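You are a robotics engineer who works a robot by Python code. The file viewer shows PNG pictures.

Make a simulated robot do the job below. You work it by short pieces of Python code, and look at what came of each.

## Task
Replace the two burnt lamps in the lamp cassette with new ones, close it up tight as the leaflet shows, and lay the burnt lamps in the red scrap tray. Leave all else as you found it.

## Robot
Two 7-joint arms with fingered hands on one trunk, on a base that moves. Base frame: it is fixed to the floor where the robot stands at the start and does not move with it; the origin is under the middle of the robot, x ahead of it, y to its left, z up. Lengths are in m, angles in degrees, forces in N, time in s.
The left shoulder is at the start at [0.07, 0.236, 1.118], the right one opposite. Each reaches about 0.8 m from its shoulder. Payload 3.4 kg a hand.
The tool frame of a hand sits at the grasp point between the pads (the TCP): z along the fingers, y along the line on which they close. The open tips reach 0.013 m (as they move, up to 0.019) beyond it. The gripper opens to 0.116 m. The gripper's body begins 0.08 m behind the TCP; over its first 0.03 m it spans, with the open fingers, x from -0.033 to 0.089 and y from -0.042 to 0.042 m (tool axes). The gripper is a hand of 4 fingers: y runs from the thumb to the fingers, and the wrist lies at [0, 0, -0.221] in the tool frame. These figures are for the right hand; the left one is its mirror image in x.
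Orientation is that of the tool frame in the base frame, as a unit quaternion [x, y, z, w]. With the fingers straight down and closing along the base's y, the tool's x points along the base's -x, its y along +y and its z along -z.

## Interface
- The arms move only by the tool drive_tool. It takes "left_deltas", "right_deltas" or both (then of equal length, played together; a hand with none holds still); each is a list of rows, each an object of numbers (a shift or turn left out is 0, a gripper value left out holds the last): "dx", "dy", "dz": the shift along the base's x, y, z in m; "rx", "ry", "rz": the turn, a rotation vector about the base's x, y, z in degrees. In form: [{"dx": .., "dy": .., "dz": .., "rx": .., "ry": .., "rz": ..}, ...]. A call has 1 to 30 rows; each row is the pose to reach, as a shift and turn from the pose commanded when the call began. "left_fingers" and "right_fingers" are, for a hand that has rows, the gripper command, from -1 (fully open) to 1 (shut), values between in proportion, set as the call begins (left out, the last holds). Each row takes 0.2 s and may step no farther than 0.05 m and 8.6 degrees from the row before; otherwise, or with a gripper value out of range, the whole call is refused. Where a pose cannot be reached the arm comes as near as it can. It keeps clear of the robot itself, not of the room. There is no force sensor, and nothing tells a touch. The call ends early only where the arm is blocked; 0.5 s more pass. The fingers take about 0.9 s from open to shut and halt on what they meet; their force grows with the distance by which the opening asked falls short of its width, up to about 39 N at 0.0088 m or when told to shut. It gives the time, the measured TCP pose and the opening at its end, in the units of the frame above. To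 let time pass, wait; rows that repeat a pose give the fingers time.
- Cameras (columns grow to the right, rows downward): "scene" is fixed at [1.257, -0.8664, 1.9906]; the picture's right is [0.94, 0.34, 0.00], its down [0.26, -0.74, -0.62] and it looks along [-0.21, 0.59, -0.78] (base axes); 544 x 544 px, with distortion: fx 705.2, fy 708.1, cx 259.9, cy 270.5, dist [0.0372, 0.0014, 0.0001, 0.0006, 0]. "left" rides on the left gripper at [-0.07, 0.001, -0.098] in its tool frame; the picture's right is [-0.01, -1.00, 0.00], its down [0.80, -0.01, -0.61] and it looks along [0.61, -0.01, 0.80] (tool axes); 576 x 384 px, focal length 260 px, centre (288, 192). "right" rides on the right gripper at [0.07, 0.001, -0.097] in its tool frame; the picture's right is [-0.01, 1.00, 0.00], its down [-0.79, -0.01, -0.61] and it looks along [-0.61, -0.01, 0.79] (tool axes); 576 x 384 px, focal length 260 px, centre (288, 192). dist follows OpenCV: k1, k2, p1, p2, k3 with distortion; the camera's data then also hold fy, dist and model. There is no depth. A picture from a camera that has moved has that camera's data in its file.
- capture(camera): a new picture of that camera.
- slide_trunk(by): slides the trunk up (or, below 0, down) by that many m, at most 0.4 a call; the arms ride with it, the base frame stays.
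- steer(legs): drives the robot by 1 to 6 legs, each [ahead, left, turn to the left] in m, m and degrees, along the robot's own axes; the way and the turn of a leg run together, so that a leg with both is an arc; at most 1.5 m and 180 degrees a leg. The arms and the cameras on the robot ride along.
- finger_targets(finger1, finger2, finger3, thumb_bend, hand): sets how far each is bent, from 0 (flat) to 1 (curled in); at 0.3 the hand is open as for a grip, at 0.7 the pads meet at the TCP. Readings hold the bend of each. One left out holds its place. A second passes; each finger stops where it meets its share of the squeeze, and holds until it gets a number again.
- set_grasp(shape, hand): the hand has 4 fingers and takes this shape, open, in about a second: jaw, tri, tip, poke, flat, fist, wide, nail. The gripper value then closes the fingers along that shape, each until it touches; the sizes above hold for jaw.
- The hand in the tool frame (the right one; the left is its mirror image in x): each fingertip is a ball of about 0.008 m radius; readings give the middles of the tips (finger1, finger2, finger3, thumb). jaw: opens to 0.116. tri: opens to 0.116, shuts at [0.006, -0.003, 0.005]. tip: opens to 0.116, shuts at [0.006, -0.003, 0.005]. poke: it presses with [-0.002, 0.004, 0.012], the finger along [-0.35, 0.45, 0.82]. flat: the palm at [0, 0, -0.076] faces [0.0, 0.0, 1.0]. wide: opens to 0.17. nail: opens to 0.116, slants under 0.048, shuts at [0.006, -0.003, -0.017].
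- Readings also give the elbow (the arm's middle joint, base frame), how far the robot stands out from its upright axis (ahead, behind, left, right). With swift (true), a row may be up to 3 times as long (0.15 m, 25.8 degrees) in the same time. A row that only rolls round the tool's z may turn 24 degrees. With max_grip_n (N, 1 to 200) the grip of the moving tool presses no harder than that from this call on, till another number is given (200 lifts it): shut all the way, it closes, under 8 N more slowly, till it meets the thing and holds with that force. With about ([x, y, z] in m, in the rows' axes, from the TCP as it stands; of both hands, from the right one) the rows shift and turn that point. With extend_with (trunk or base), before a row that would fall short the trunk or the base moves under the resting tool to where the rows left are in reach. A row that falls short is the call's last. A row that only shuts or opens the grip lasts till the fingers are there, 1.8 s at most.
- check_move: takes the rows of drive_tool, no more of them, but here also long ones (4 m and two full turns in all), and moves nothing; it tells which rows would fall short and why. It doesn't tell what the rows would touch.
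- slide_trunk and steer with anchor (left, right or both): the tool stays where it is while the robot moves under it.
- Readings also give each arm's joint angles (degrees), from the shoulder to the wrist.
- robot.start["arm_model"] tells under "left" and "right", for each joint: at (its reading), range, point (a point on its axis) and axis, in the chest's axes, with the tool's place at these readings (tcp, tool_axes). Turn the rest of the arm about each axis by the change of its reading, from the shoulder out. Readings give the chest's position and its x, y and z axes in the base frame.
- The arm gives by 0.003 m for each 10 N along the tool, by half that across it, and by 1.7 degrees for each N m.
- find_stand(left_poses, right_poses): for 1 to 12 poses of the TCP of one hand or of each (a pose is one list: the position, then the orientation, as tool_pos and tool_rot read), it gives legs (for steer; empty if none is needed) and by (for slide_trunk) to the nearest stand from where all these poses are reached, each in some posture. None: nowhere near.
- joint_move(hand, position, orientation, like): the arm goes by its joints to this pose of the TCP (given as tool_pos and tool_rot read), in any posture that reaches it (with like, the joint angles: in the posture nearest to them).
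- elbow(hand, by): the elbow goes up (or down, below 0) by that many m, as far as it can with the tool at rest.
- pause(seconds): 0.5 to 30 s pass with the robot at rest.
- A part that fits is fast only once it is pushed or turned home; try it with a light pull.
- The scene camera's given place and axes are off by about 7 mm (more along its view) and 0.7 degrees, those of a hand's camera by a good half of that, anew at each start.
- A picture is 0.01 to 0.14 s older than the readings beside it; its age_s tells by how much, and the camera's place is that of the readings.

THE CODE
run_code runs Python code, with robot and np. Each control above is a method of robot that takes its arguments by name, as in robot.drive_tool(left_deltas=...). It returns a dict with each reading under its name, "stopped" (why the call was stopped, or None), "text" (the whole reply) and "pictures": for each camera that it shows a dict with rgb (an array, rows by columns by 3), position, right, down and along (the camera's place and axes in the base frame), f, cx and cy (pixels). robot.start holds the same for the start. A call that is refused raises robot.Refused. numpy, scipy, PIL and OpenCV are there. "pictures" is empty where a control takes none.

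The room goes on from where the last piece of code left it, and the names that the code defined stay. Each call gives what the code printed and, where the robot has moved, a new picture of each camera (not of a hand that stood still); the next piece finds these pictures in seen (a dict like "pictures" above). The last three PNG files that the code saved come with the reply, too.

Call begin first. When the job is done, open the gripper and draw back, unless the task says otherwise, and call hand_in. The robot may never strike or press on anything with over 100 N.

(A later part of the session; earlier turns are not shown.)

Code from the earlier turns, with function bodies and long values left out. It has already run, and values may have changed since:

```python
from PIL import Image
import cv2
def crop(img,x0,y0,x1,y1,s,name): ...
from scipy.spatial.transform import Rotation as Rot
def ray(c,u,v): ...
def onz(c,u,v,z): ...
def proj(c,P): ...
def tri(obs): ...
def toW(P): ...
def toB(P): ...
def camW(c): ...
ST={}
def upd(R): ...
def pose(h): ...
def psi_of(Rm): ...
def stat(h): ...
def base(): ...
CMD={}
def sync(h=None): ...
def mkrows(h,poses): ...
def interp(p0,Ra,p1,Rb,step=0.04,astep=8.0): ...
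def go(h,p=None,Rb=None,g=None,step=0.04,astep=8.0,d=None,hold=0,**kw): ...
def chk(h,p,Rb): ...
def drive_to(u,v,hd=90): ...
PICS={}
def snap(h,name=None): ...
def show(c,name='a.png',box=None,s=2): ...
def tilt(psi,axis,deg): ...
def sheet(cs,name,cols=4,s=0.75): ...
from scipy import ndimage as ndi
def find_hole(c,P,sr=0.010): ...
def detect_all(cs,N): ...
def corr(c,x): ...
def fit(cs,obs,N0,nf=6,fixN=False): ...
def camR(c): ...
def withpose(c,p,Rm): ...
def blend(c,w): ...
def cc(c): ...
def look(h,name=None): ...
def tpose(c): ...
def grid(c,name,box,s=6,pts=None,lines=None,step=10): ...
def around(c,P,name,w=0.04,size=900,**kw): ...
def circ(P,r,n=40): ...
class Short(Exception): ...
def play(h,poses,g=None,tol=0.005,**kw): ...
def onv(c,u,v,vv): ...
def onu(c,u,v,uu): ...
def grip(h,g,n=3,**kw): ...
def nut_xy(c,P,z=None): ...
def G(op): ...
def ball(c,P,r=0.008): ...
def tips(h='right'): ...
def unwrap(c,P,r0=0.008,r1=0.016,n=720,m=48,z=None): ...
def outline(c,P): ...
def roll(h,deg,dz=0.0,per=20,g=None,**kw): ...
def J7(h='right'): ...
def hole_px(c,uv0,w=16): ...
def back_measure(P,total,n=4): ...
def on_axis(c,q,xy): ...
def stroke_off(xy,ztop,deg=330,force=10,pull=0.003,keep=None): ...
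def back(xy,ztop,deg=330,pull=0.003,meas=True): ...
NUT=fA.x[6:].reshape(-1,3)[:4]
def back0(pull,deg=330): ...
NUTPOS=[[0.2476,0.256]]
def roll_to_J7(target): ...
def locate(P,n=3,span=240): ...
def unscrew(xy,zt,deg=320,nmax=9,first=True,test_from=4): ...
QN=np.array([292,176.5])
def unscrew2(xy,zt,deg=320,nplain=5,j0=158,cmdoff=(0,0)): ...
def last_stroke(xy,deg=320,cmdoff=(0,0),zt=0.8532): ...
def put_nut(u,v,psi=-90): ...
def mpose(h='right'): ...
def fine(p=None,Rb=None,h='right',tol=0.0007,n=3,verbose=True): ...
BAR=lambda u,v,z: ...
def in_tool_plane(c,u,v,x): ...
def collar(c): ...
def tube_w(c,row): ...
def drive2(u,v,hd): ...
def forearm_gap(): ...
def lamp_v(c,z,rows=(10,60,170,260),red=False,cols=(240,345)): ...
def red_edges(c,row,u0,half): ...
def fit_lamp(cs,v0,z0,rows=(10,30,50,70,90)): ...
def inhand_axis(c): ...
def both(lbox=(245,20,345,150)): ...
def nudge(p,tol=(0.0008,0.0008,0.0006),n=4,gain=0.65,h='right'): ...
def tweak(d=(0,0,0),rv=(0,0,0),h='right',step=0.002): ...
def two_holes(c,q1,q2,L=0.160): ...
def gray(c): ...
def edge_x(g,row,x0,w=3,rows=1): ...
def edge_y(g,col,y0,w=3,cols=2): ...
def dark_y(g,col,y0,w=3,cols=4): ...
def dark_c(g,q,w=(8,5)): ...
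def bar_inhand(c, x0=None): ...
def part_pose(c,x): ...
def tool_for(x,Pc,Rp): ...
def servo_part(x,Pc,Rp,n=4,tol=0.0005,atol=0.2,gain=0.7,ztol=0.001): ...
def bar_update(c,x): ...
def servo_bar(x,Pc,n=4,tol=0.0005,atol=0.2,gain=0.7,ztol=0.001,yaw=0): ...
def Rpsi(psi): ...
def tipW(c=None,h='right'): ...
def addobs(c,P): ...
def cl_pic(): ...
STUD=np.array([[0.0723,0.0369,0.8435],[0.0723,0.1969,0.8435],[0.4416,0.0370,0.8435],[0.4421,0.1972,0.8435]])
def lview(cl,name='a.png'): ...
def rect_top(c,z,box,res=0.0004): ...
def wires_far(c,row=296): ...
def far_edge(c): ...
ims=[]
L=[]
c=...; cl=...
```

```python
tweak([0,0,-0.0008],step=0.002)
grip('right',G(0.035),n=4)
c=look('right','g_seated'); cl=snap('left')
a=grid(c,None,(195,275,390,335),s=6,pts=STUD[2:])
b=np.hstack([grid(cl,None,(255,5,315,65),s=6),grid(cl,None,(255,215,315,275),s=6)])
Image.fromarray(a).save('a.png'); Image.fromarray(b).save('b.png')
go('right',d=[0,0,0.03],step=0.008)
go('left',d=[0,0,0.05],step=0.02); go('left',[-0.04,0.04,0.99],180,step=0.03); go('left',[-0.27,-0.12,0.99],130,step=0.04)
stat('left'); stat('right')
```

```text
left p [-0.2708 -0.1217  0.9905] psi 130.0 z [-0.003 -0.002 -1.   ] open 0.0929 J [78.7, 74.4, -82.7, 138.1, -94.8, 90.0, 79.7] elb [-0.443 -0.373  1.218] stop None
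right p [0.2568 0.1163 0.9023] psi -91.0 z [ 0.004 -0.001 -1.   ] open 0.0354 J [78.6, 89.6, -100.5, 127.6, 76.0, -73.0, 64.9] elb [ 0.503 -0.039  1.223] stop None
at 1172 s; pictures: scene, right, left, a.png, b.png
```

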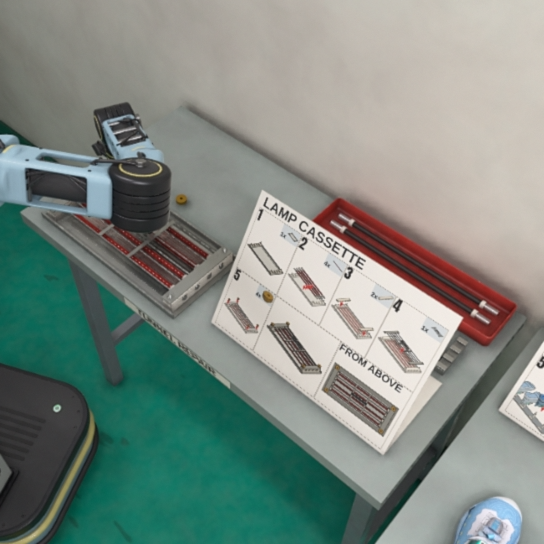

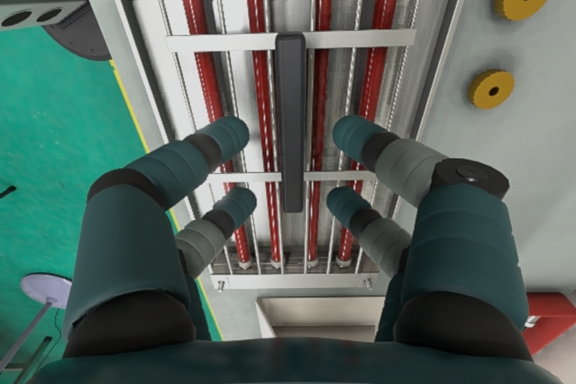

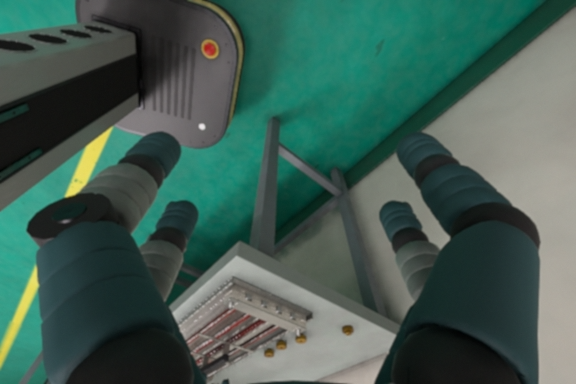

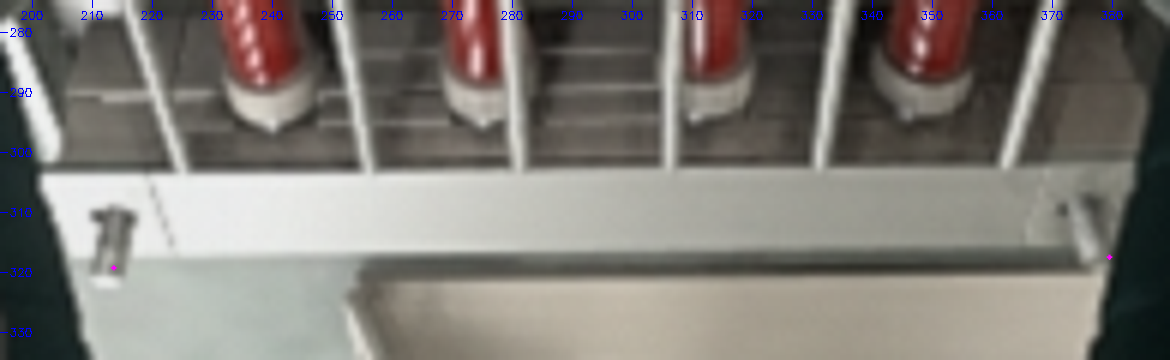

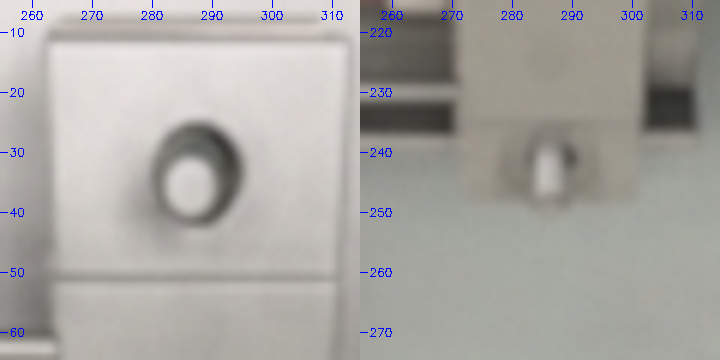

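```python
R=upd(robot.slide_trunk(by=0.04)); sync(); base()
def pick_nut(u,v,F=8,psi=-90,zt=0.8163):
    go('right',[u,v,0.895],psi,g=G(0.022),step=0.04)
    go('right',[u,v,0.838],psi,step=0.015)
    c=look('right'); q=hole_px(c,proj(c,[u,v,zt])[0]); P=onz(c,*q,zt); print('nut at',P)
    go('right',d=[P[0]-tpose(c)[0][0],P[1]-tpose(c)[0][1],0.8185-tpose(c)[0][2]],step=0.008)
    for k in range(3):
        c=look('right'); q=hole_px(c,QN); P=onz(c,*q,zt); e=np.array([P[0],P[1],zt-0.0003])-tpose(c)[0]; print('  e',(e*1000).round(1),q)
        if np.abs(e).max()<0.0009: break
        go('right',d=e*0.8,step=0.004)
    grip('right',1.0,n=4,max_grip_n=F)
    c=look('right'); print('gripped',hole_px(c,QN),tips())
    go('right',d=[0,0,0.012],step=0.008)
    c=look('right'); q=hole_px(c,QN); print('lifted',q,ST['time_s']); return c
c=pick_nut(*NUTPOS[0])
grid(c,'a.png',(230,120,355,230),s=7); stat('right')
```

```text
base [ 0.0746 -0.3337  0.    ] 113.89999999999999 chest [ 0.0745 -0.3308  1.2703] [-0.778, 0.162]
nut at [0.2478 0.2572 0.8163]
  e [-0.8  0.6 -3.2] [292.0278 171.7259]
  e [-0.9  0.6 -1.3] [291.9836 173.9129]
  e [-0.5 -0.4 -0.9] [289.8617 175.1564]
gripped [290.4394 175.6041] [[19.0, 6.1, 4.3], [-18.7, 5.7, 3.6], [-19.2, -5.8, 4.1], [18.5, -5.0, 4.2]]
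lifted [290.5312 175.4202] 1182.1
right p [0.2489 0.2584 0.8275] psi -89.8 z [-0.     0.002 -1.   ] open 0.0002 J [70.0, 60.8, -102.3, 79.3, 84.8, -59.0, 44.7] elb [0.411 0.05  1.208] stop None
at 1182 s; pictures: scene, right, left, a.png
```

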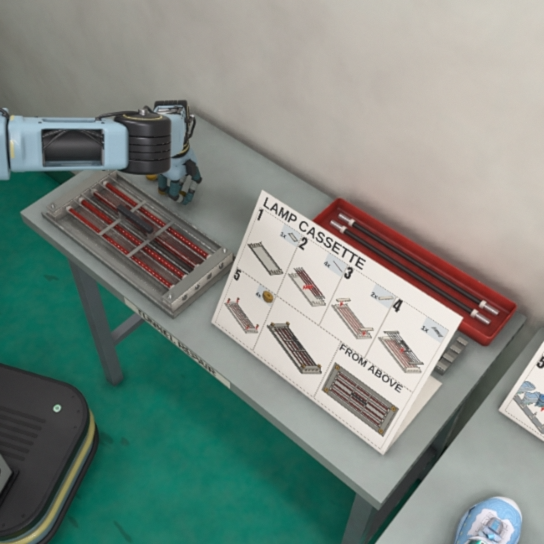

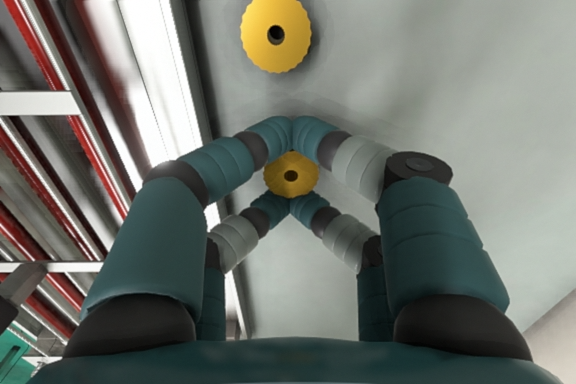

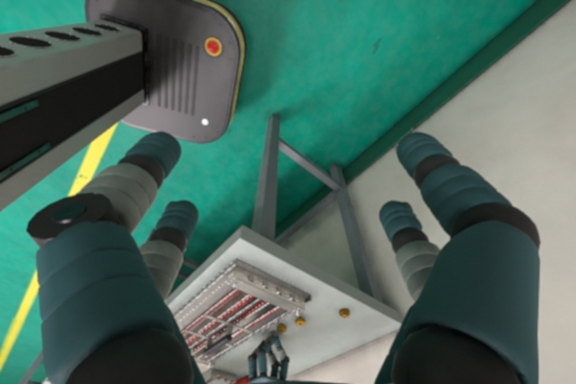

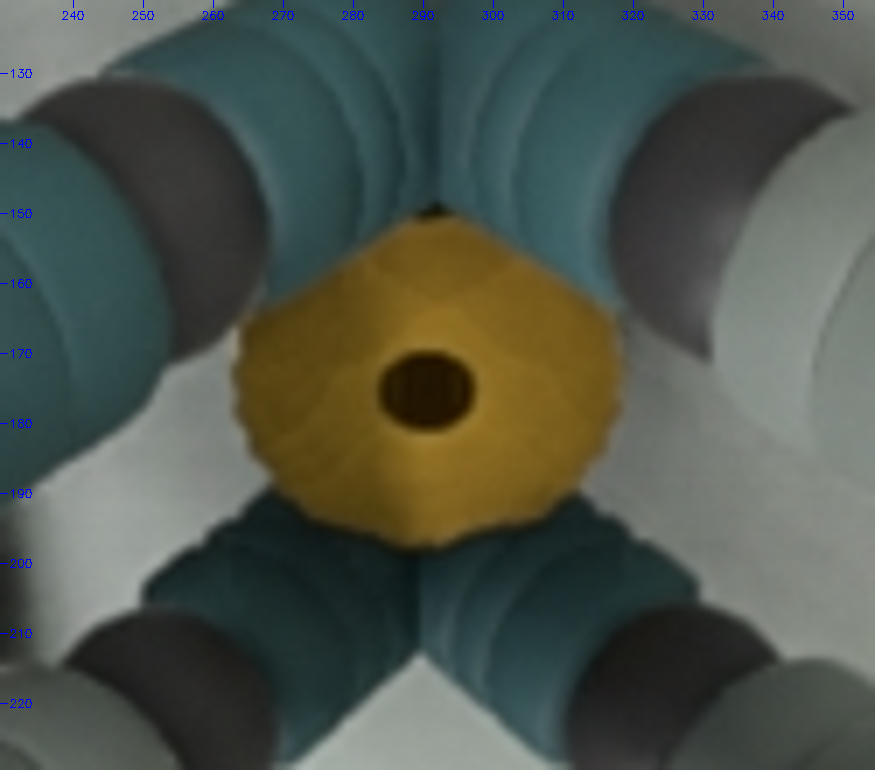

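```python
def nut_tool(c,q=None):
    # nut top centre in the tool frame, assuming x=0
    if q is None: q=hole_px(c,QN)
    p,Rm=tpose(c); o,d=ray(c,*q); o=Rm.inv().apply(o-p); d=Rm.inv().apply(d); return o-d*o[0]/d[0]
print(nut_tool(c),nut_tool(c,QN))
SXY=0.5*(STUD[:,:2]+NUT[:,:2]); print(SXY)
go('right',d=[0,0,0.068],step=0.02)
go('right',[SXY[2,0],SXY[2,1],0.895],-90,step=0.04)
roll_to_J7(-150)
go('right',[SXY[2,0],SXY[2,1],0.868],step=0.012)
c=look('right'); print(hole_px(c,QN),nut_tool(c),tpose(c)[0],ST['time_s']); stat('right')
grid(c,'a.png',(140,20,440,300),s=3,pts=STUD,step=20)
```

```text
[ 0.     -0.0001  0.0011] [0.     0.0006 0.0003]
[[0.0722 0.0373]
 [0.0725 0.1971]
 [0.4415 0.0368]
 [0.4422 0.1968]]
[290.6244 175.1715] [ 0.     -0.0001  0.0013] [0.442  0.0369 0.868 ] 1188.9
right p [0.4409 0.0376 0.8679] psi 89.9 z [-0.   -0.01 -1.  ] open 0.0002 J [50.9, 115.3, -102.1, 122.1, 76.8, -41.6, -145.3] elb [ 0.532 -0.136  1.323] stop None
at 1189 s; pictures: scene, right, a.png
```

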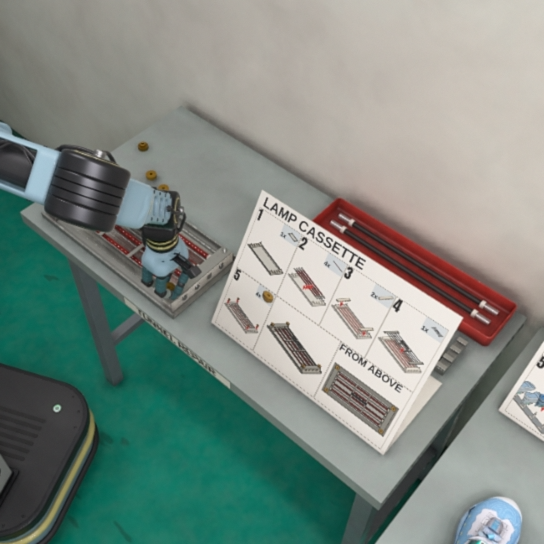

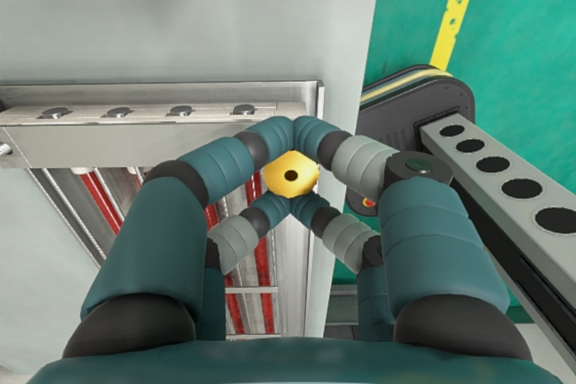

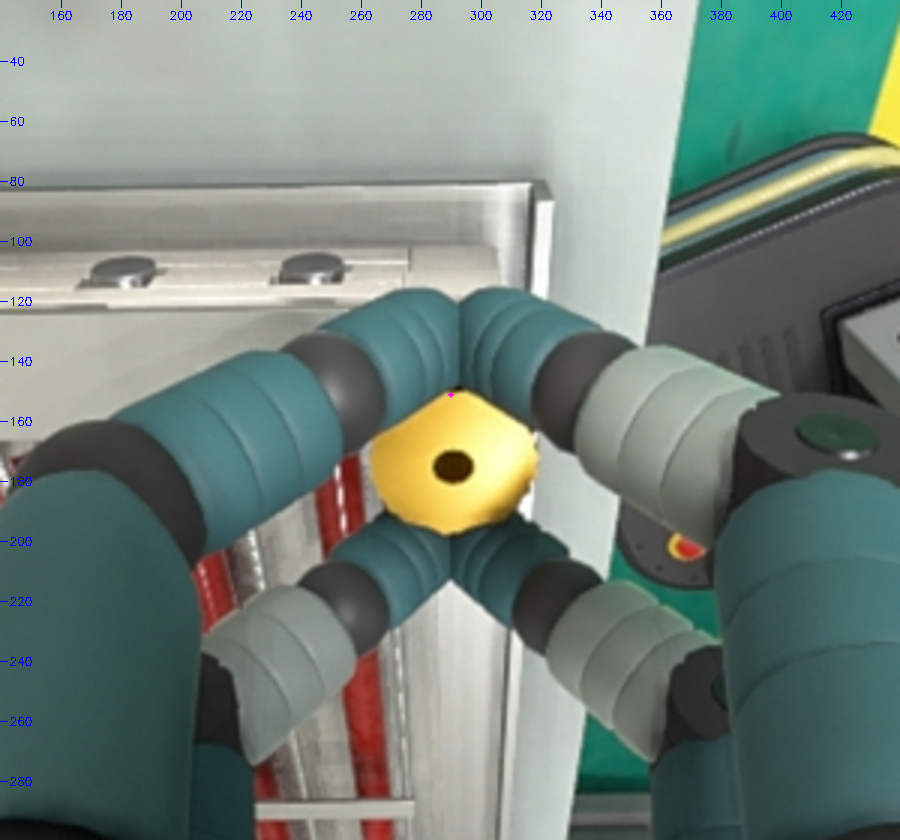

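```python
def nut_state(tag=''):
    c=look('right'); q=hole_px(c,QN); t=nut_tool(c,q); p,Rm=tpose(c); P=p+Rm.apply(t)
    print(tag,'q',q.round(1),'nut',P.round(4),'tcp',p.round(4),'cmd',CMD['right'][0].round(4),'J7',J7(),'t',ST['time_s']); return c,P,q
go('right',d=[0,0,-0.0045],step=0.003)
c=nudge([SXY[2,0],SXY[2,1],0.8635],tol=(0.0005,0.0005,0.001),n=3)
for k in range(4):
    go('right',d=[0,0,-0.0023],step=0.0012); c,P,q=nut_state(k)
    if q[1]>176.8 or tpose(c)[0][2]-CMD['right'][0][2]>0.0025: break
```

```text
nudge 3 [ 0.6  0.5 -0.1] psi 89.87
0 q [290.6 175.2] nut [0.441  0.0371 0.8607] tcp [0.441  0.0371 0.862 ] cmd [0.4397 0.0361 0.8612] J7 -144.0 t 1191.9
1 q [290.5 175. ] nut [0.4403 0.0379 0.8571] tcp [0.4403 0.0378 0.8585] cmd [0.4397 0.0361 0.8589] J7 -143.8 t 1192.7
2 q [291.2 172.6] nut [0.4411 0.0361 0.8536] tcp [0.4411 0.0363 0.8571] cmd [0.4397 0.0361 0.8566] J7 -143.6 t 1193.7
3 q [291.4 174. ] nut [0.4421 0.0374 0.8515] tcp [0.4421 0.0377 0.8538] cmd [0.4397 0.0361 0.8543] J7 -143.4 t 1194.8
at 1195 s; pictures: scene, right
```

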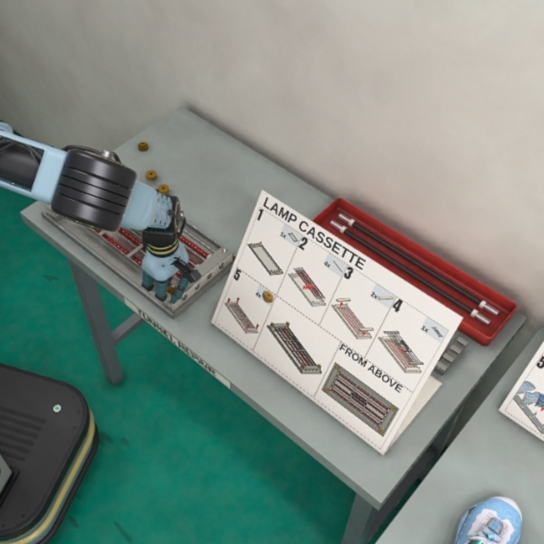

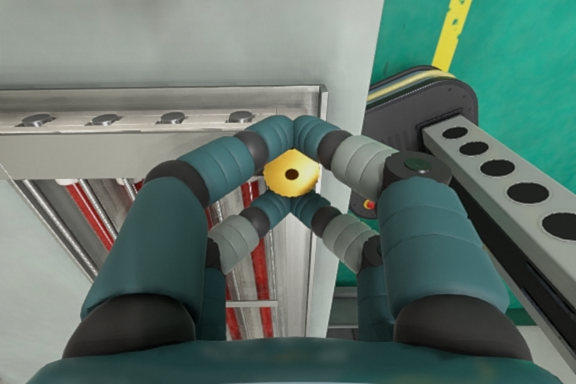

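```python
go('right',d=[0.0005,0,-0.0005],step=0.002)
ims=[]
for k in range(3):
    roll('right',-100,dz=-0.0003,per=15); c,P,q=nut_state(k); print('   on axis',on_axis(c,q,SXY[2]).round(4)); ims.append(grid(c,None,(250,135,335,215),s=5))
Image.fromarray(np.hstack(ims)).save('a.png')
```

```text
0 q [289.7 176.5] nut [0.4412 0.0376 0.8536] tcp [0.4407 0.0377 0.8538] cmd [0.4402 0.0361 0.8535] J7 -45.1 t 1197.7
   on axis [0.4411 0.0369 0.8547]
1 q [291.1 176.8] nut [0.441  0.0375 0.8532] tcp [0.441  0.0374 0.8532] cmd [0.4402 0.0361 0.8532] J7 53.0 t 1199.7
   on axis [0.4416 0.0373 0.8523]
2 q [291.5 177. ] nut [0.4424 0.0378 0.8526] tcp [0.4421 0.0379 0.8525] cmd [0.4402 0.0361 0.8529] J7 151.0 t 1201.7
   on axis [0.4417 0.0367 0.8507]
at 1202 s; pictures: scene, right, a.png
```

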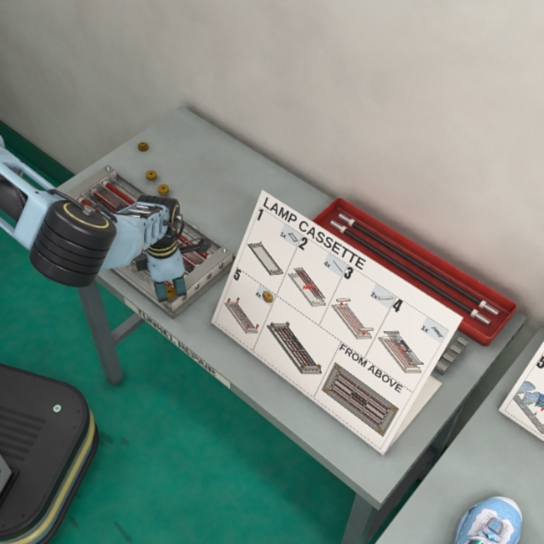

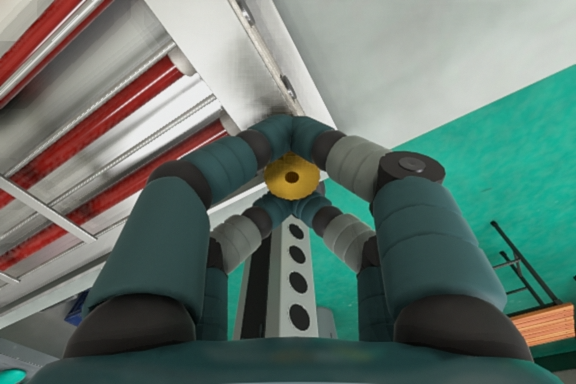

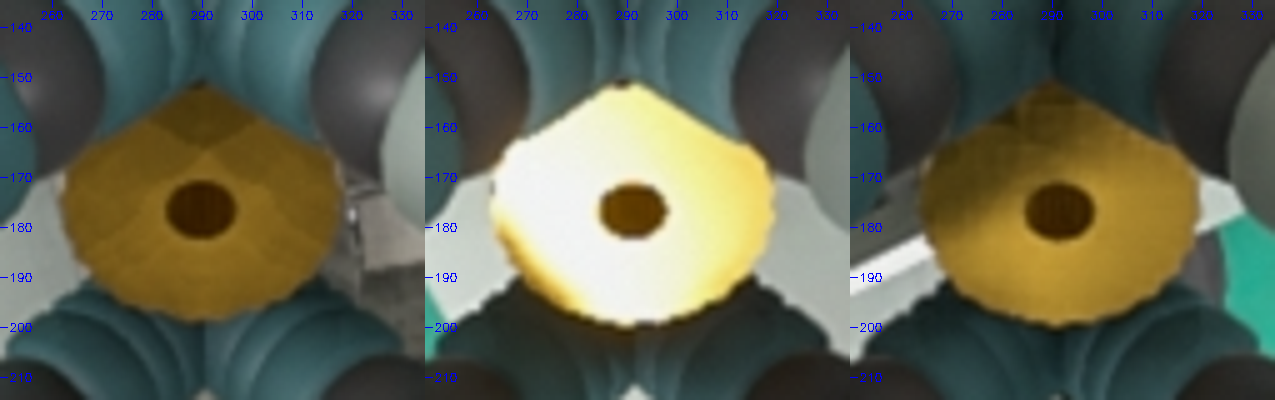

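```python
go('right',d=[0,0,0.0025],step=0.0012,hold=2); c,P,q=nut_state('pull')
go('right',d=[0,0,-0.0025],step=0.0012); c,P,q=nut_state('back')
```

```text
pull q [290.9 174.6] nut [0.4423 0.0382 0.8529] tcp [0.4422 0.0383 0.8546] cmd [0.4402 0.0361 0.8554] J7 150.7 t 1202.8
back q [291.1 174.8] nut [0.4417 0.0381 0.852 ] tcp [0.4415 0.0382 0.8537] cmd [0.4402 0.0361 0.8529] J7 150.8 t 1203.9
at 1204 s; pictures: scene
```

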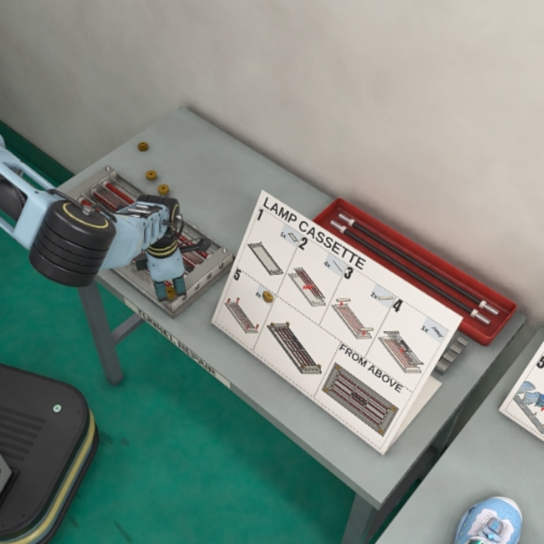

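```python
def knurl(c,q=None):
    # knurl phase (deg, mod 15) in the tool frame, and strength
    if q is None: q=hole_px(c,QN)
    p,Rm=tpose(c); t=nut_tool(c,q)
    th=np.radians(np.arange(0,360,0.5)); rr=np.linspace(0.0105,0.0145,41)
    Q=np.stack([np.outer(rr,np.cos(th)),np.outer(rr,np.sin(th)),np.zeros((len(rr),len(th)))],-1)+t
    uv=proj(c,p+Rm.apply(Q.reshape(-1,3))).reshape(len(rr),len(th),2).astype(np.float32)
    im=cv2.remap(c['rgb'],uv[...,0],uv[...,1],cv2.INTER_CUBIC).astype(float)
    ins=im[2:8].mean(0); out=im[-6:].mean(0); dv=ins-out
    w=np.clip(((im-out)*dv).sum(-1)/((dv**2).sum(-1)+1e-6),0,1); r=w[8:].sum(0)*0.1
    r=r-ndi.uniform_filter1d(r,30,mode='wrap')
    ok=(np.degrees(th)>75)&(np.degrees(th)<285)&(np.linalg.norm(dv,axis=1)>35)&(np.abs(r)<0.5)
    z=(r*ok*np.exp(-24j*th)).sum()/max(ok.sum(),1)
    return round((-np.degrees(np.angle(z))/24)%15,1),round(abs(z),3)
def stroke(xy,zt,off,deg=305,F=10,j0=-152,nseg=1,per=20,dz=None,show=False):
    grip('right',G(0.03),n=2); roll_to_J7(j0)
    go('right',[xy[0]+off[0],xy[1]+off[1],zt],step=0.005); grip('right',1.0,n=4,max_grip_n=F)
    c=look('right'); q=hole_px(c,QN); ks=[knurl(c,q)]; Z=[on_axis(c,q,xy)[2]]
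    if dz is None: dz=-0.0008*deg/360
    for k in range(nseg):
        roll('right',-deg/nseg,dz=dz/nseg,per=per); c=look('right'); q=hole_px(c,QN); ks.append(knurl(c,q)); Z.append(on_axis(c,q,xy)[2])
    p,Rm=tpose(c); print('stroke q',q.round(1),'tcp',p.round(4),'z',np.round(Z,4),'mean %.4f'%np.mean(Z),'knurl',ks,'J7',J7()); return c
OFF=np.array([-0.0010,-0.0008])
for zt in (0.8522,0.8515,0.8508):
    c=stroke(SXY[2],zt,OFF,nseg=3)
```

```text
stroke q [291.8 176.8] tcp [0.4418 0.0373 0.8509] z [0.8519 0.8524 0.8517 0.8501] mean 0.8515 knurl [(np.float64(10.4), np.float64(0.067)), (np.float64(2.0), np.float64(0.065)), (np.float64(14.2), np.float64(0.033)), (np.float64(13.3), np.float64(0.053))] J7 147.7
stroke q [292.6 176.3] tcp [0.4407 0.0379 0.851 ] z [0.8515 0.8518 0.8518 0.8497] mean 0.8512 knurl [(np.float64(3.6), np.float64(0.073)), (np.float64(0.2), np.float64(0.068)), (np.float64(9.3), np.float64(0.072)), (np.float64(6.1), np.float64(0.054))] J7 147.7
stroke q [290.4 175.9] tcp [0.4416 0.0373 0.8503] z [0.8503 0.8513 0.8507 0.8488] mean 0.8503 knurl [(np.float64(10.9), np.float64(0.077)), (np.float64(3.2), np.float64(0.042)), (np.float64(6.5), np.float64(0.035)), (np.float64(3.5), np.float64(0.061))] J7 147.6
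at 1245 s; pictures: scene, right
```

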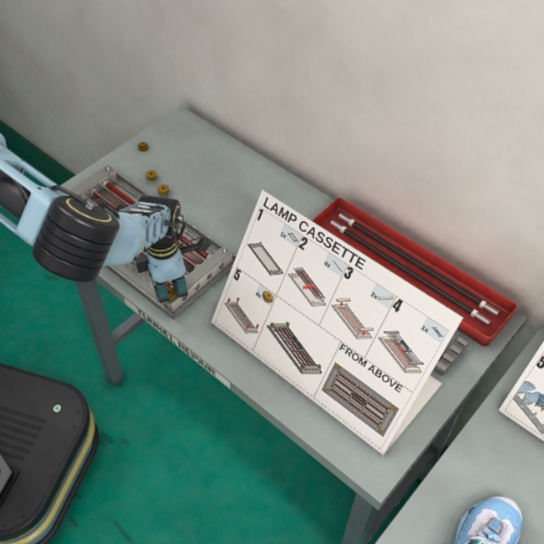

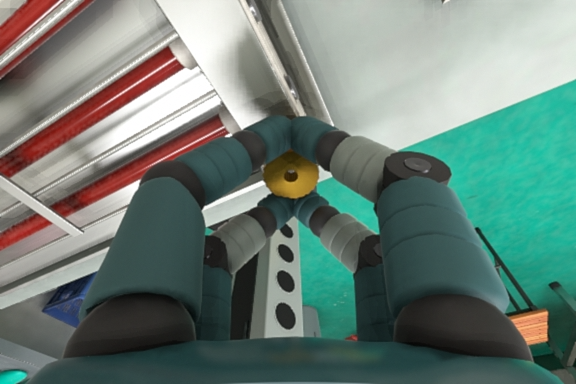

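```python
def knurl_w(c,q=None):
    k,s=knurl(c,q); return float(k),float(s)
def follow(n=4,step=5):
    ks=[];ps=[]
    for k in range(n+1):
        if k: roll('right',-step,per=5)
        c=look('right'); ks.append(knurl_w(c)); ps.append(psi_of(tpose(c)[1]))
    dk=(np.diff([k[0] for k in ks])+7.5)%15-7.5; dp=(np.diff(ps)+180)%360-180
    print('  follow: dpsi',dp.round(1),'dknurl',dk.round(1),'amp',[k[1] for k in ks]); return dk.sum(),dp.sum()
_k=knurl
def knurl(c,q=None):
    a,b=_k(c,q); return (float(a),float(b))
for zt in (0.8502,0.8496):
    c=stroke(SXY[2],zt,OFF,nseg=3,deg=285); follow()
```

```text
stroke q [290.8 175.8] tcp [0.4419 0.0373 0.8505] z [0.8489 0.8497 0.851  0.8489] mean 0.8497 knurl [(9.9, 0.082), (11.1, 0.051), (9.0, 0.075), (5.2, 0.067)] J7 128.0
  follow: dpsi [-5.2 -4.8 -5.2 -5. ] dknurl [-0.5  1.5 -1.3 -0.5] amp [0.066, 0.059, 0.044, 0.062, 0.046]
stroke q [292.3 177.1] tcp [0.4417 0.0376 0.8499] z [0.8476 0.851  0.8502 0.849 ] mean 0.8494 knurl [(8.5, 0.053), (10.0, 0.032), (14.8, 0.047), (2.6, 0.056)] J7 128.6
  follow: dpsi [-4.7 -5.3 -5.  -4.6] dknurl [-4.1 -3.3 -5.1 -5. ] amp [0.059, 0.062, 0.058, 0.075, 0.057]
at 1278 s; pictures: scene
```

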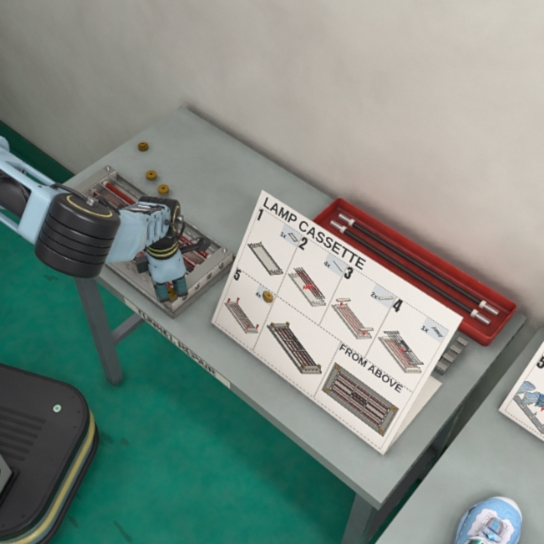

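```python
def tighten(xy,zt,off,F=30,psi=None,nmax=30,j0=-60):
    grip('right',G(0.03),n=2)
    if j0 is not None: roll_to_J7(j0)
    go('right',[xy[0]+off[0],xy[1]+off[1],zt],step=0.005); grip('right',1.0,n=4,max_grip_n=F)
    c=look('right'); k0=knurl(c)[0]; p0_=psi_of(tpose(c)[1]); out=[]; c00=c
    for i in range(nmax):
        roll('right',-5,per=5); c=look('right'); k1,amp=knurl(c); p1=psi_of(tpose(c)[1])
        dp=-((p1-p0_+180)%360-180); dk=(k1-k0+dp/2+7.5)%15-7.5-dp/2; out.append(dp+dk); k0=k1; p0_=p1
        if i>=7 and sum(out[-5:])<2.5: break
    print('tighten F',F,'nut turn per step',np.round(out,1),'total %.1f'%sum(out),'of',5*len(out),'q',hole_px(c,QN).round(1),tips(),'J7',J7()); return c
c=tighten(SXY[2],0.8492,OFF,F=30,j0=-20)
```

```text
tighten F 30 nut turn per step [ 0.1 -0.7  0.7  0.2 -0.1 -0.5 -0.3  4.3  3.8  4.   0.6  0.8 -0.4 -0.2  0.8] total 13.3 of 75 q [292.9 177.2] [[18.5, 5.9, 3.3], [-18.8, 4.0, 4.2], [-18.5, -1.1, 2.8], [18.0, -0.5, 1.6]] J7 57.7
at 1296 s; pictures: scene, right
```

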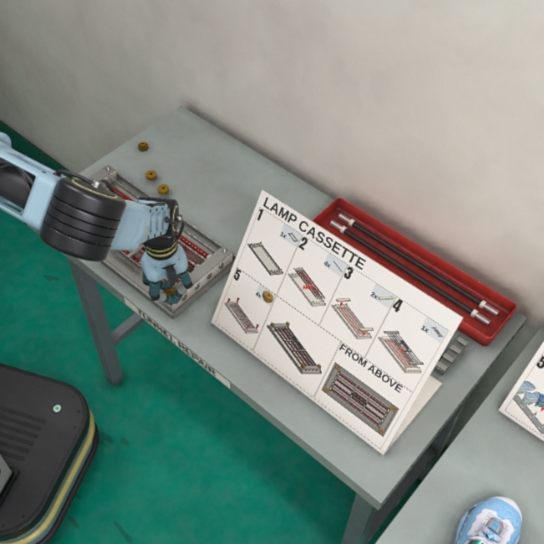

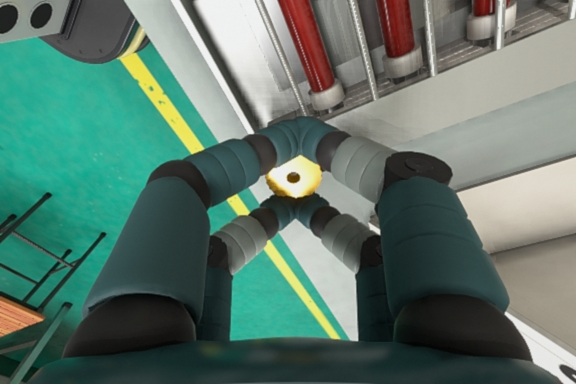

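```python
def wphase(c,P):
    # knurl phase in the world frame (deg mod 15), from the far half of the outline
    q=hole_px(c,proj(c,P)[0]); t=onz(c,*q,P[2])
    th=np.radians(np.arange(0,360,0.5)); rr=np.linspace(0.0105,0.0145,41)
    Q=np.stack([np.outer(rr,np.cos(th)),np.outer(rr,np.sin(th)),np.zeros((len(rr),len(th)))],-1)+t
    uv=proj(c,Q.reshape(-1,3)).reshape(len(rr),len(th),2).astype(np.float32)
    im=cv2.remap(c['rgb'],uv[...,0],uv[...,1],cv2.INTER_CUBIC).astype(float)
    ins=im[2:8].mean(0); out=im[-6:].mean(0); dv=ins-out
    w=np.clip(((im-out)*dv).sum(-1)/((dv**2).sum(-1)+1e-6),0,1); r=w[8:].sum(0)*0.1
    r=r-ndi.uniform_filter1d(r,30,mode='wrap')
    a=t-c['position']; a0=np.arctan2(a[1],a[0])
    ok=(np.cos(th-a0)>-0.2)&(np.linalg.norm(dv,axis=1)>35)&(np.abs(r)<0.5)
    z=(r*ok*np.exp(-24j*th)).sum()/max(ok.sum(),1)
    return round(float((-np.degrees(np.angle(z))/24)%15),1),round(float(abs(z)),3),t.round(4)
def about_nut(xy,deg,per=5):
    p0,Ra=CMD['right']; n=int(np.ceil(abs(deg)/per)); C=np.array([xy[0],xy[1],p0[2]]); ps=[]
    for i in range(1,n+1):
        Rz=Rot.from_euler('z',deg*i/n,degrees=True); ps.append((C+Rz.apply(p0-C),Rz*Ra))
    return play('right',ps)
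def pair_pose(xy,z,psi,xo=-0.019):
    return np.array([xy[0],xy[1],z])-Rpsi(psi).apply([xo,0,0])
grip('right',G(0.034),n=3)
go('right',d=[0,0,0.016],step=0.008)
roll('right',(-20-psi_of(CMD['right'][1])+180)%360-180,per=20)
go('right',pair_pose(SXY[2]+OFF,0.865,-20),-20,step=0.01)
go('right',d=[0,0,-0.0158],step=0.005)
c=look('right'); PN=np.array([*SXY[2],0.8493]); print(wphase(c,PN)); p,Rm=tpose(c); print('nut in tool',Rm.inv().apply(wphase(c,PN)[2]-p)); stat('right')
around(c,PN,'a.png',w=0.035,pts=tipW(c))
```

```text
(7.2, 0.039, array([0.4413, 0.0364, 0.8493]))
nut in tool [-0.0206  0.0002 -0.0014]
right p [0.4344 0.0176 0.8471] psi -19.8 z [-0.001 -0.001 -1.   ] open 0.0344 J [54.0, 117.5, -107.4, 125.8, 71.2, -40.5, -32.3] elb [ 0.531 -0.151  1.305] stop None
at 1302 s; pictures: scene, right, a.png
```

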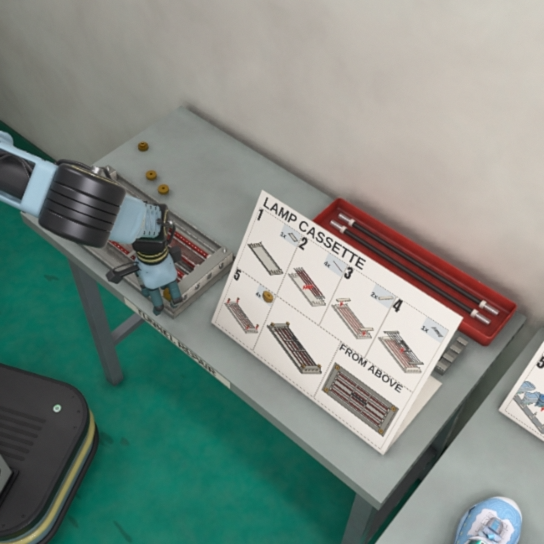

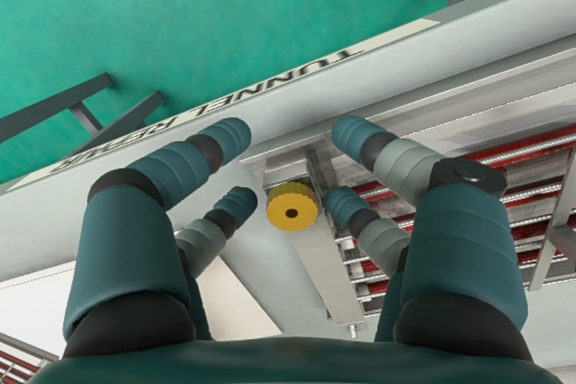

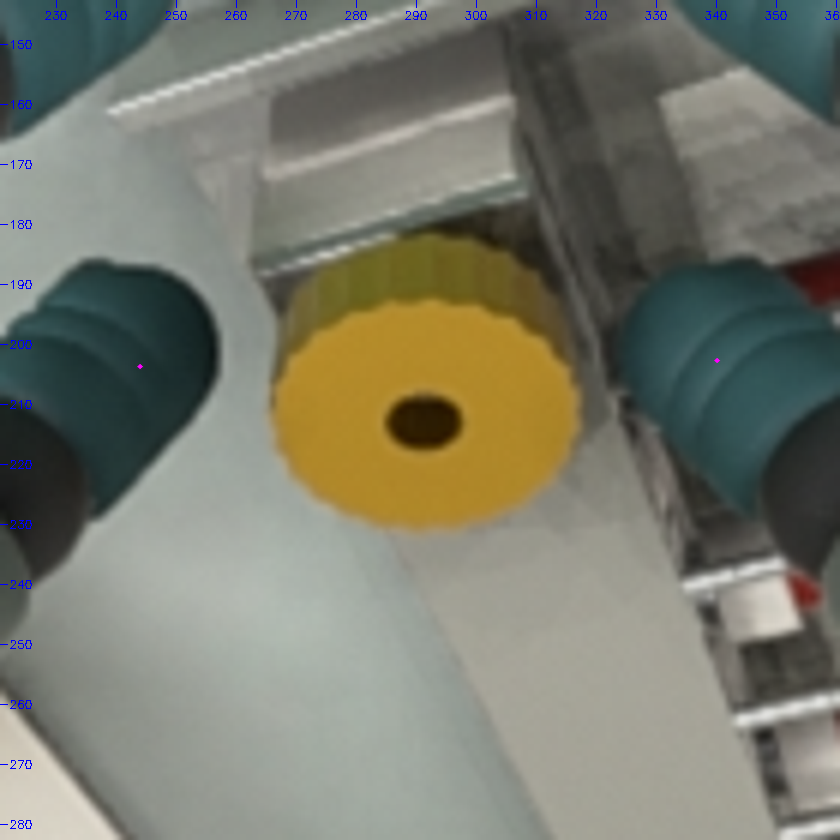

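```python
def pair_twist(xy,PN,deg=25,F=39,center=True):
    if center:
        for k in range(2):
            c=look('right'); p,Rm=tpose(c); t=wphase(c,PN)[2]; e=t-(p+Rm.apply([-0.019,0,0]))
            if np.abs(e).max()<0.0009: break
            go('right',d=e*0.8,step=0.003)
    c0=look('right'); ph0=wphase(c0,PN); p,Rm=tpose(c0)
    ctr=(ph0[2]+CMD['right'][0]-p)[:2]
    grip('right',1.0,n=4,max_grip_n=F); t0=tips()
    ks=[wphase(look('right'),PN)[0]]
    for k in range(int(deg/5)):
        about_nut(ctr,-5); c=look('right'); ks.append(wphase(c,PN)[0])
    t1=tips(); cm=c
    grip('right',G(0.034),n=3); about_nut(ctr,deg,per=8)
    c1=look('right'); ph1=wphase(c1,PN)
    print('before',ph0,'during',ks,'after',ph1); print(t0[1:3],t1[1:3])
    return c0,cm,c1
cs=pair_twist(SXY[2],PN)
Image.fromarray(np.hstack([grid(k,None,(250,170,335,245),s=5) for k in cs])).save('a.png')
```

```text
before (7.3, 0.037, array([0.4424, 0.0379, 0.8493])) during [4.5, 14.8, 10.3, 5.6, 0.5, 10.5] after (11.3, 0.032, array([0.4419, 0.0375, 0.8493]))
[[-18.8, 16.7, 3.5], [-19.2, -16.3, 3.6]] [[-19.5, 16.8, 3.4], [-19.1, -16.8, 4.0]]
at 1312 s; pictures: scene, right, a.png
```

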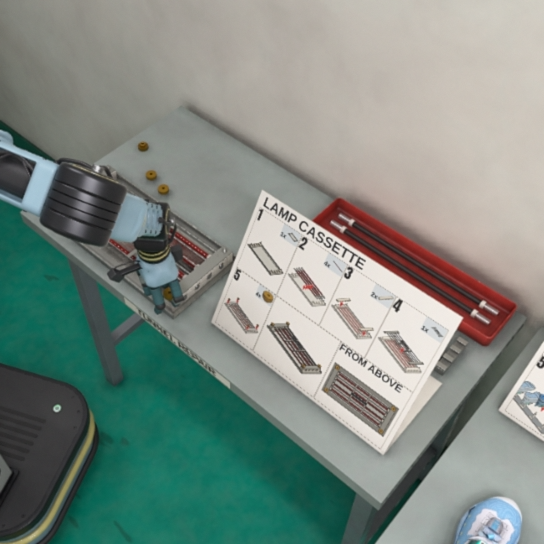

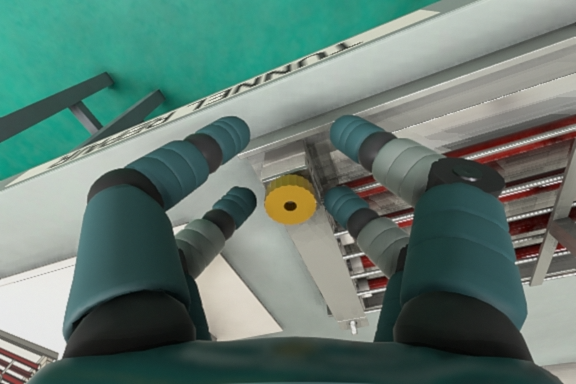

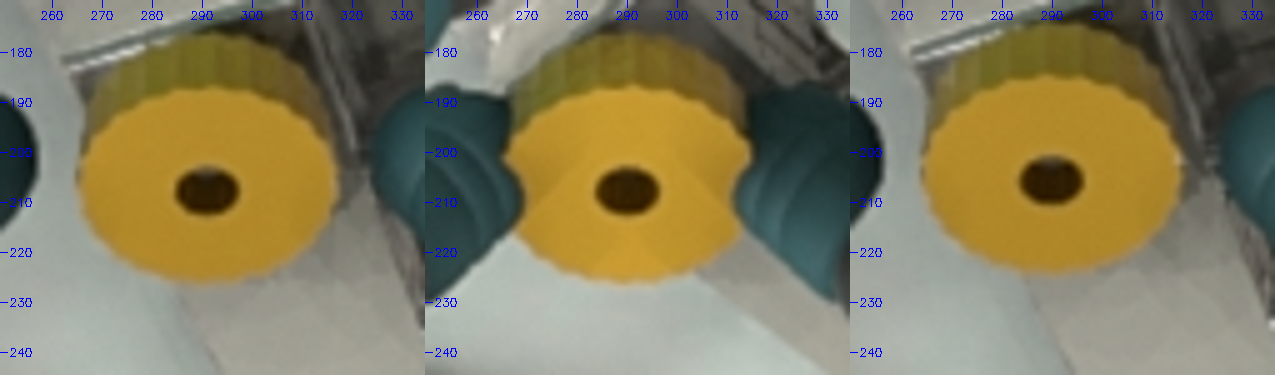

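```python
cs2=pair_twist(SXY[2],PN,deg=40)
Image.fromarray(np.hstack([grid(k,None,(230,140,380,345),s=3,pts=[STUD[3]]) for k in (cs[0],cs2[2])])).save('a.png')
```

```text
before (11.3, 0.047, array([0.4415, 0.0364, 0.8493])) during [12.9, 9.5, 5.6, 0.5, 10.7, 5.8, 1.0, 10.5, 6.2] after (6.1, 0.039, array([0.4425, 0.0368, 0.8493]))
[[-18.5, 15.6, 4.4], [-18.8, -14.5, 2.9]] [[-19.2, 15.8, 4.1], [-18.8, -14.5, 2.9]]
at 1331 s; pictures: scene, right, a.png
```

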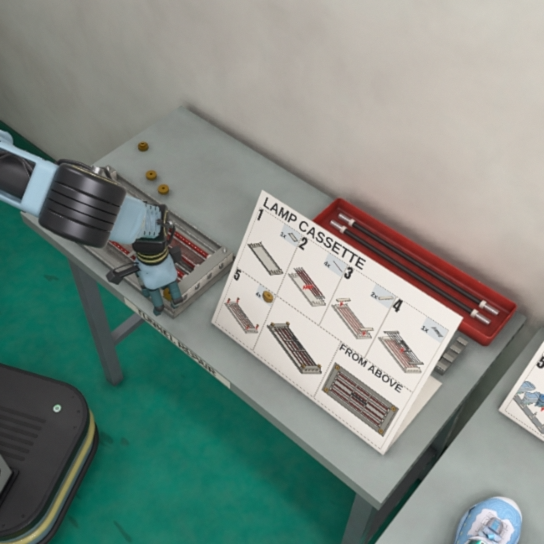

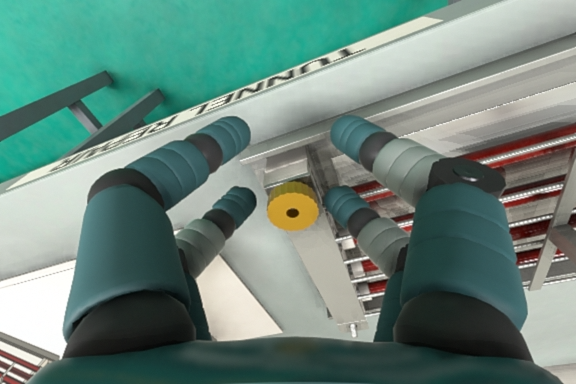

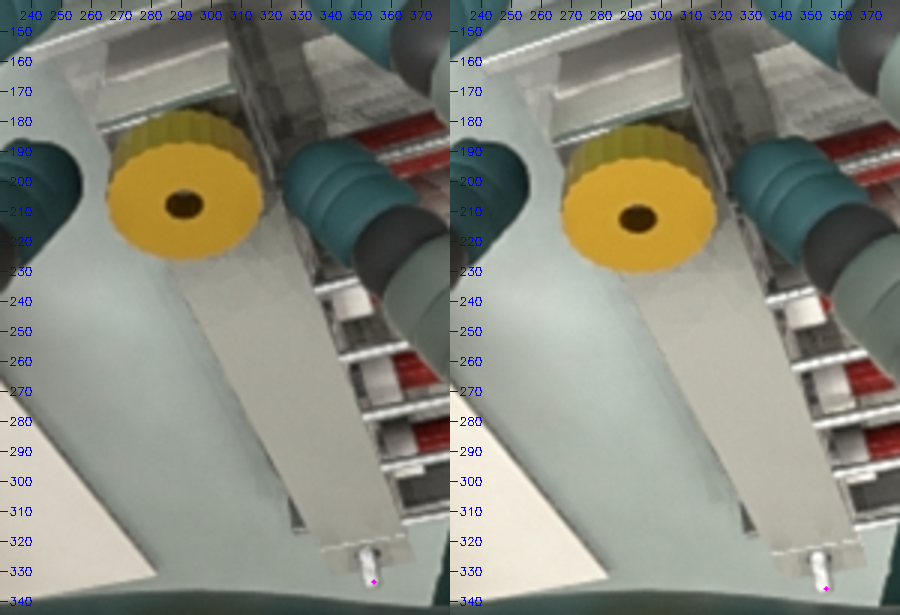

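```python
def pair_run(PN,F,maxdeg=60,step=5,back=True,stopn=3):
    for k in range(3):
        c=look('right'); p,Rm=tpose(c); t=wphase(c,PN)[2]; e=t-(p+Rm.apply([-0.019,0,0]))
        if np.abs(e).max()<0.0009 or k==2: break
        go('right',d=e*0.8,step=0.003)
    ph0=wphase(c,PN); ctr=(ph0[2]+CMD['right'][0]-p)[:2]
    grip('right',1.0,n=4,max_grip_n=F); t0=tips()
    k0=wphase(look('right'),PN)[0]; out=[]
    for k in range(int(maxdeg/step)):
        about_nut(ctr,-step); c=look('right'); k1=wphase(c,PN)[0]; out.append((k0-k1-step/2+7.5)%15-7.5+step/2); k0=k1
        if len(out)>=stopn+1 and np.mean(out[-stopn:])<0.25*step: break
    t1=tips(); grip('right',G(0.034),n=3)
    if back: about_nut(ctr,step*len(out),per=8)
    c=look('right'); ph1=wphase(c,PN)
    print('F',F,'steps',np.round(out,1),'sum %.1f of %d'%(sum(out),step*len(out)),'phase',ph0[0],'->',ph1[0],'pos',ph1[2],'tips y',t0[1][1],t0[2][1],'->',t1[1],t1[2]); return out,c
for F in (5,10,20):
    out,c=pair_run(PN,F,maxdeg=40)
    if np.mean(out[-3:])>2.5: break
```

```text
F 5 steps [ 1.1 -0.6 -0.6  1.9] sum 1.8 of 20 phase 6.2 -> 6.2 pos [0.4417 0.0362 0.8493] tips y 19.1 -18.0 -> [-19.0, 16.3, 4.5] [-19.4, -16.7, 3.8]
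F 10 steps [ 2.7 -0.6  0.2  0.3] sum 2.6 of 20 phase 6.2 -> 4.7 pos [0.441  0.0375 0.8493] tips y 17.8 -18.3 -> [-18.7, 14.0, 4.2] [-19.7, -17.3, 3.9]
F 20 steps [ 0.8  1.6 -0.2  1.3] sum 3.5 of 20 phase 4.7 -> 2.5 pos [0.4414 0.0369 0.8493] tips y 16.9 -18.6 -> [-18.5, 14.3, 4.1] [-18.7, -15.8, 3.9]
at 1363 s; pictures: scene
```

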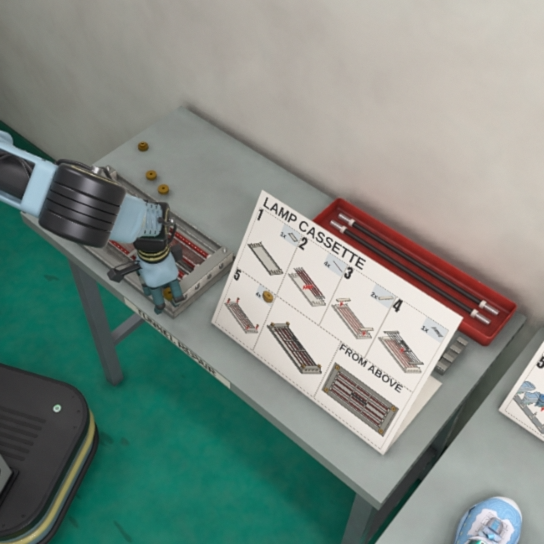

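```python
out,c=pair_run(PN,39,maxdeg=40)
grid(c,'a.png',(230,140,380,345),s=4,pts=[STUD[3]])
```

```text
F 39 steps [ 2.2 -0.6  2.9  4.6  4.8  3.8  5.1  4.1] sum 26.9 of 40 phase 2.1 -> 8.2 pos [0.442  0.0378 0.8493] tips y 16.2 -17.0 -> [-18.6, 16.2, 4.5] [-19.5, -17.0, 3.2]
at 1374 s; pictures: scene, a.png
```

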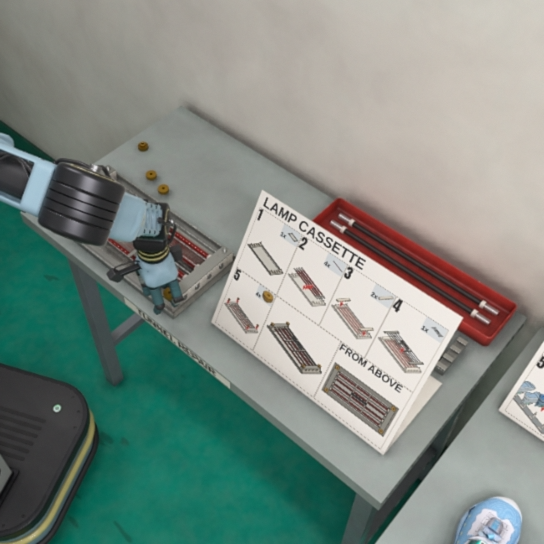

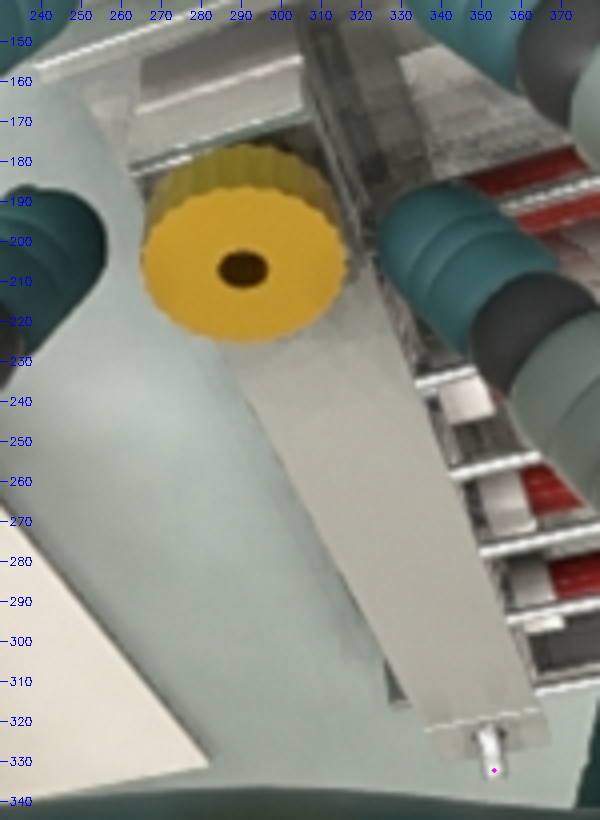

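```python
def centre_on(PN,xo=0.0,n=3,dz=0.0):
    for k in range(n):
        c=look('right'); p,Rm=tpose(c); t=wphase(c,PN)[2]; e=t+[0,0,dz]-(p+Rm.apply([xo,0,0]))
        if np.abs(e).max()<0.0009 or k==n-1: break
        go('right',d=e*0.8,step=0.003)
    return c
go('right',d=CMD['right'][1].apply([-0.019,0,0]),step=0.007)
c=centre_on(PN); ph0=wphase(c,PN)
grip('right',1.0,n=4,max_grip_n=30)
k0=wphase(look('right'),PN)[0]; out=[]
for k in range(8):
    roll('right',5,per=5); c=look('right'); k1=wphase(c,PN)[0]; out.append((k1-k0-2.5+7.5)%15-7.5+2.5); k0=k1
grip('right',G(0.034),n=3); roll('right',-40,per=20); c=look('right')
print(ph0,np.round(out,1),wphase(c,PN))
```

```text
(8.7, 0.048, array([0.4416, 0.0374, 0.8493])) [ 0.1 -0.3 -0.3 -0.9  0.9 -0.2  2.2 -1.8] (8.8, 0.049, array([0.4417, 0.0368, 0.8493]))
at 1386 s; pictures: scene, right
```

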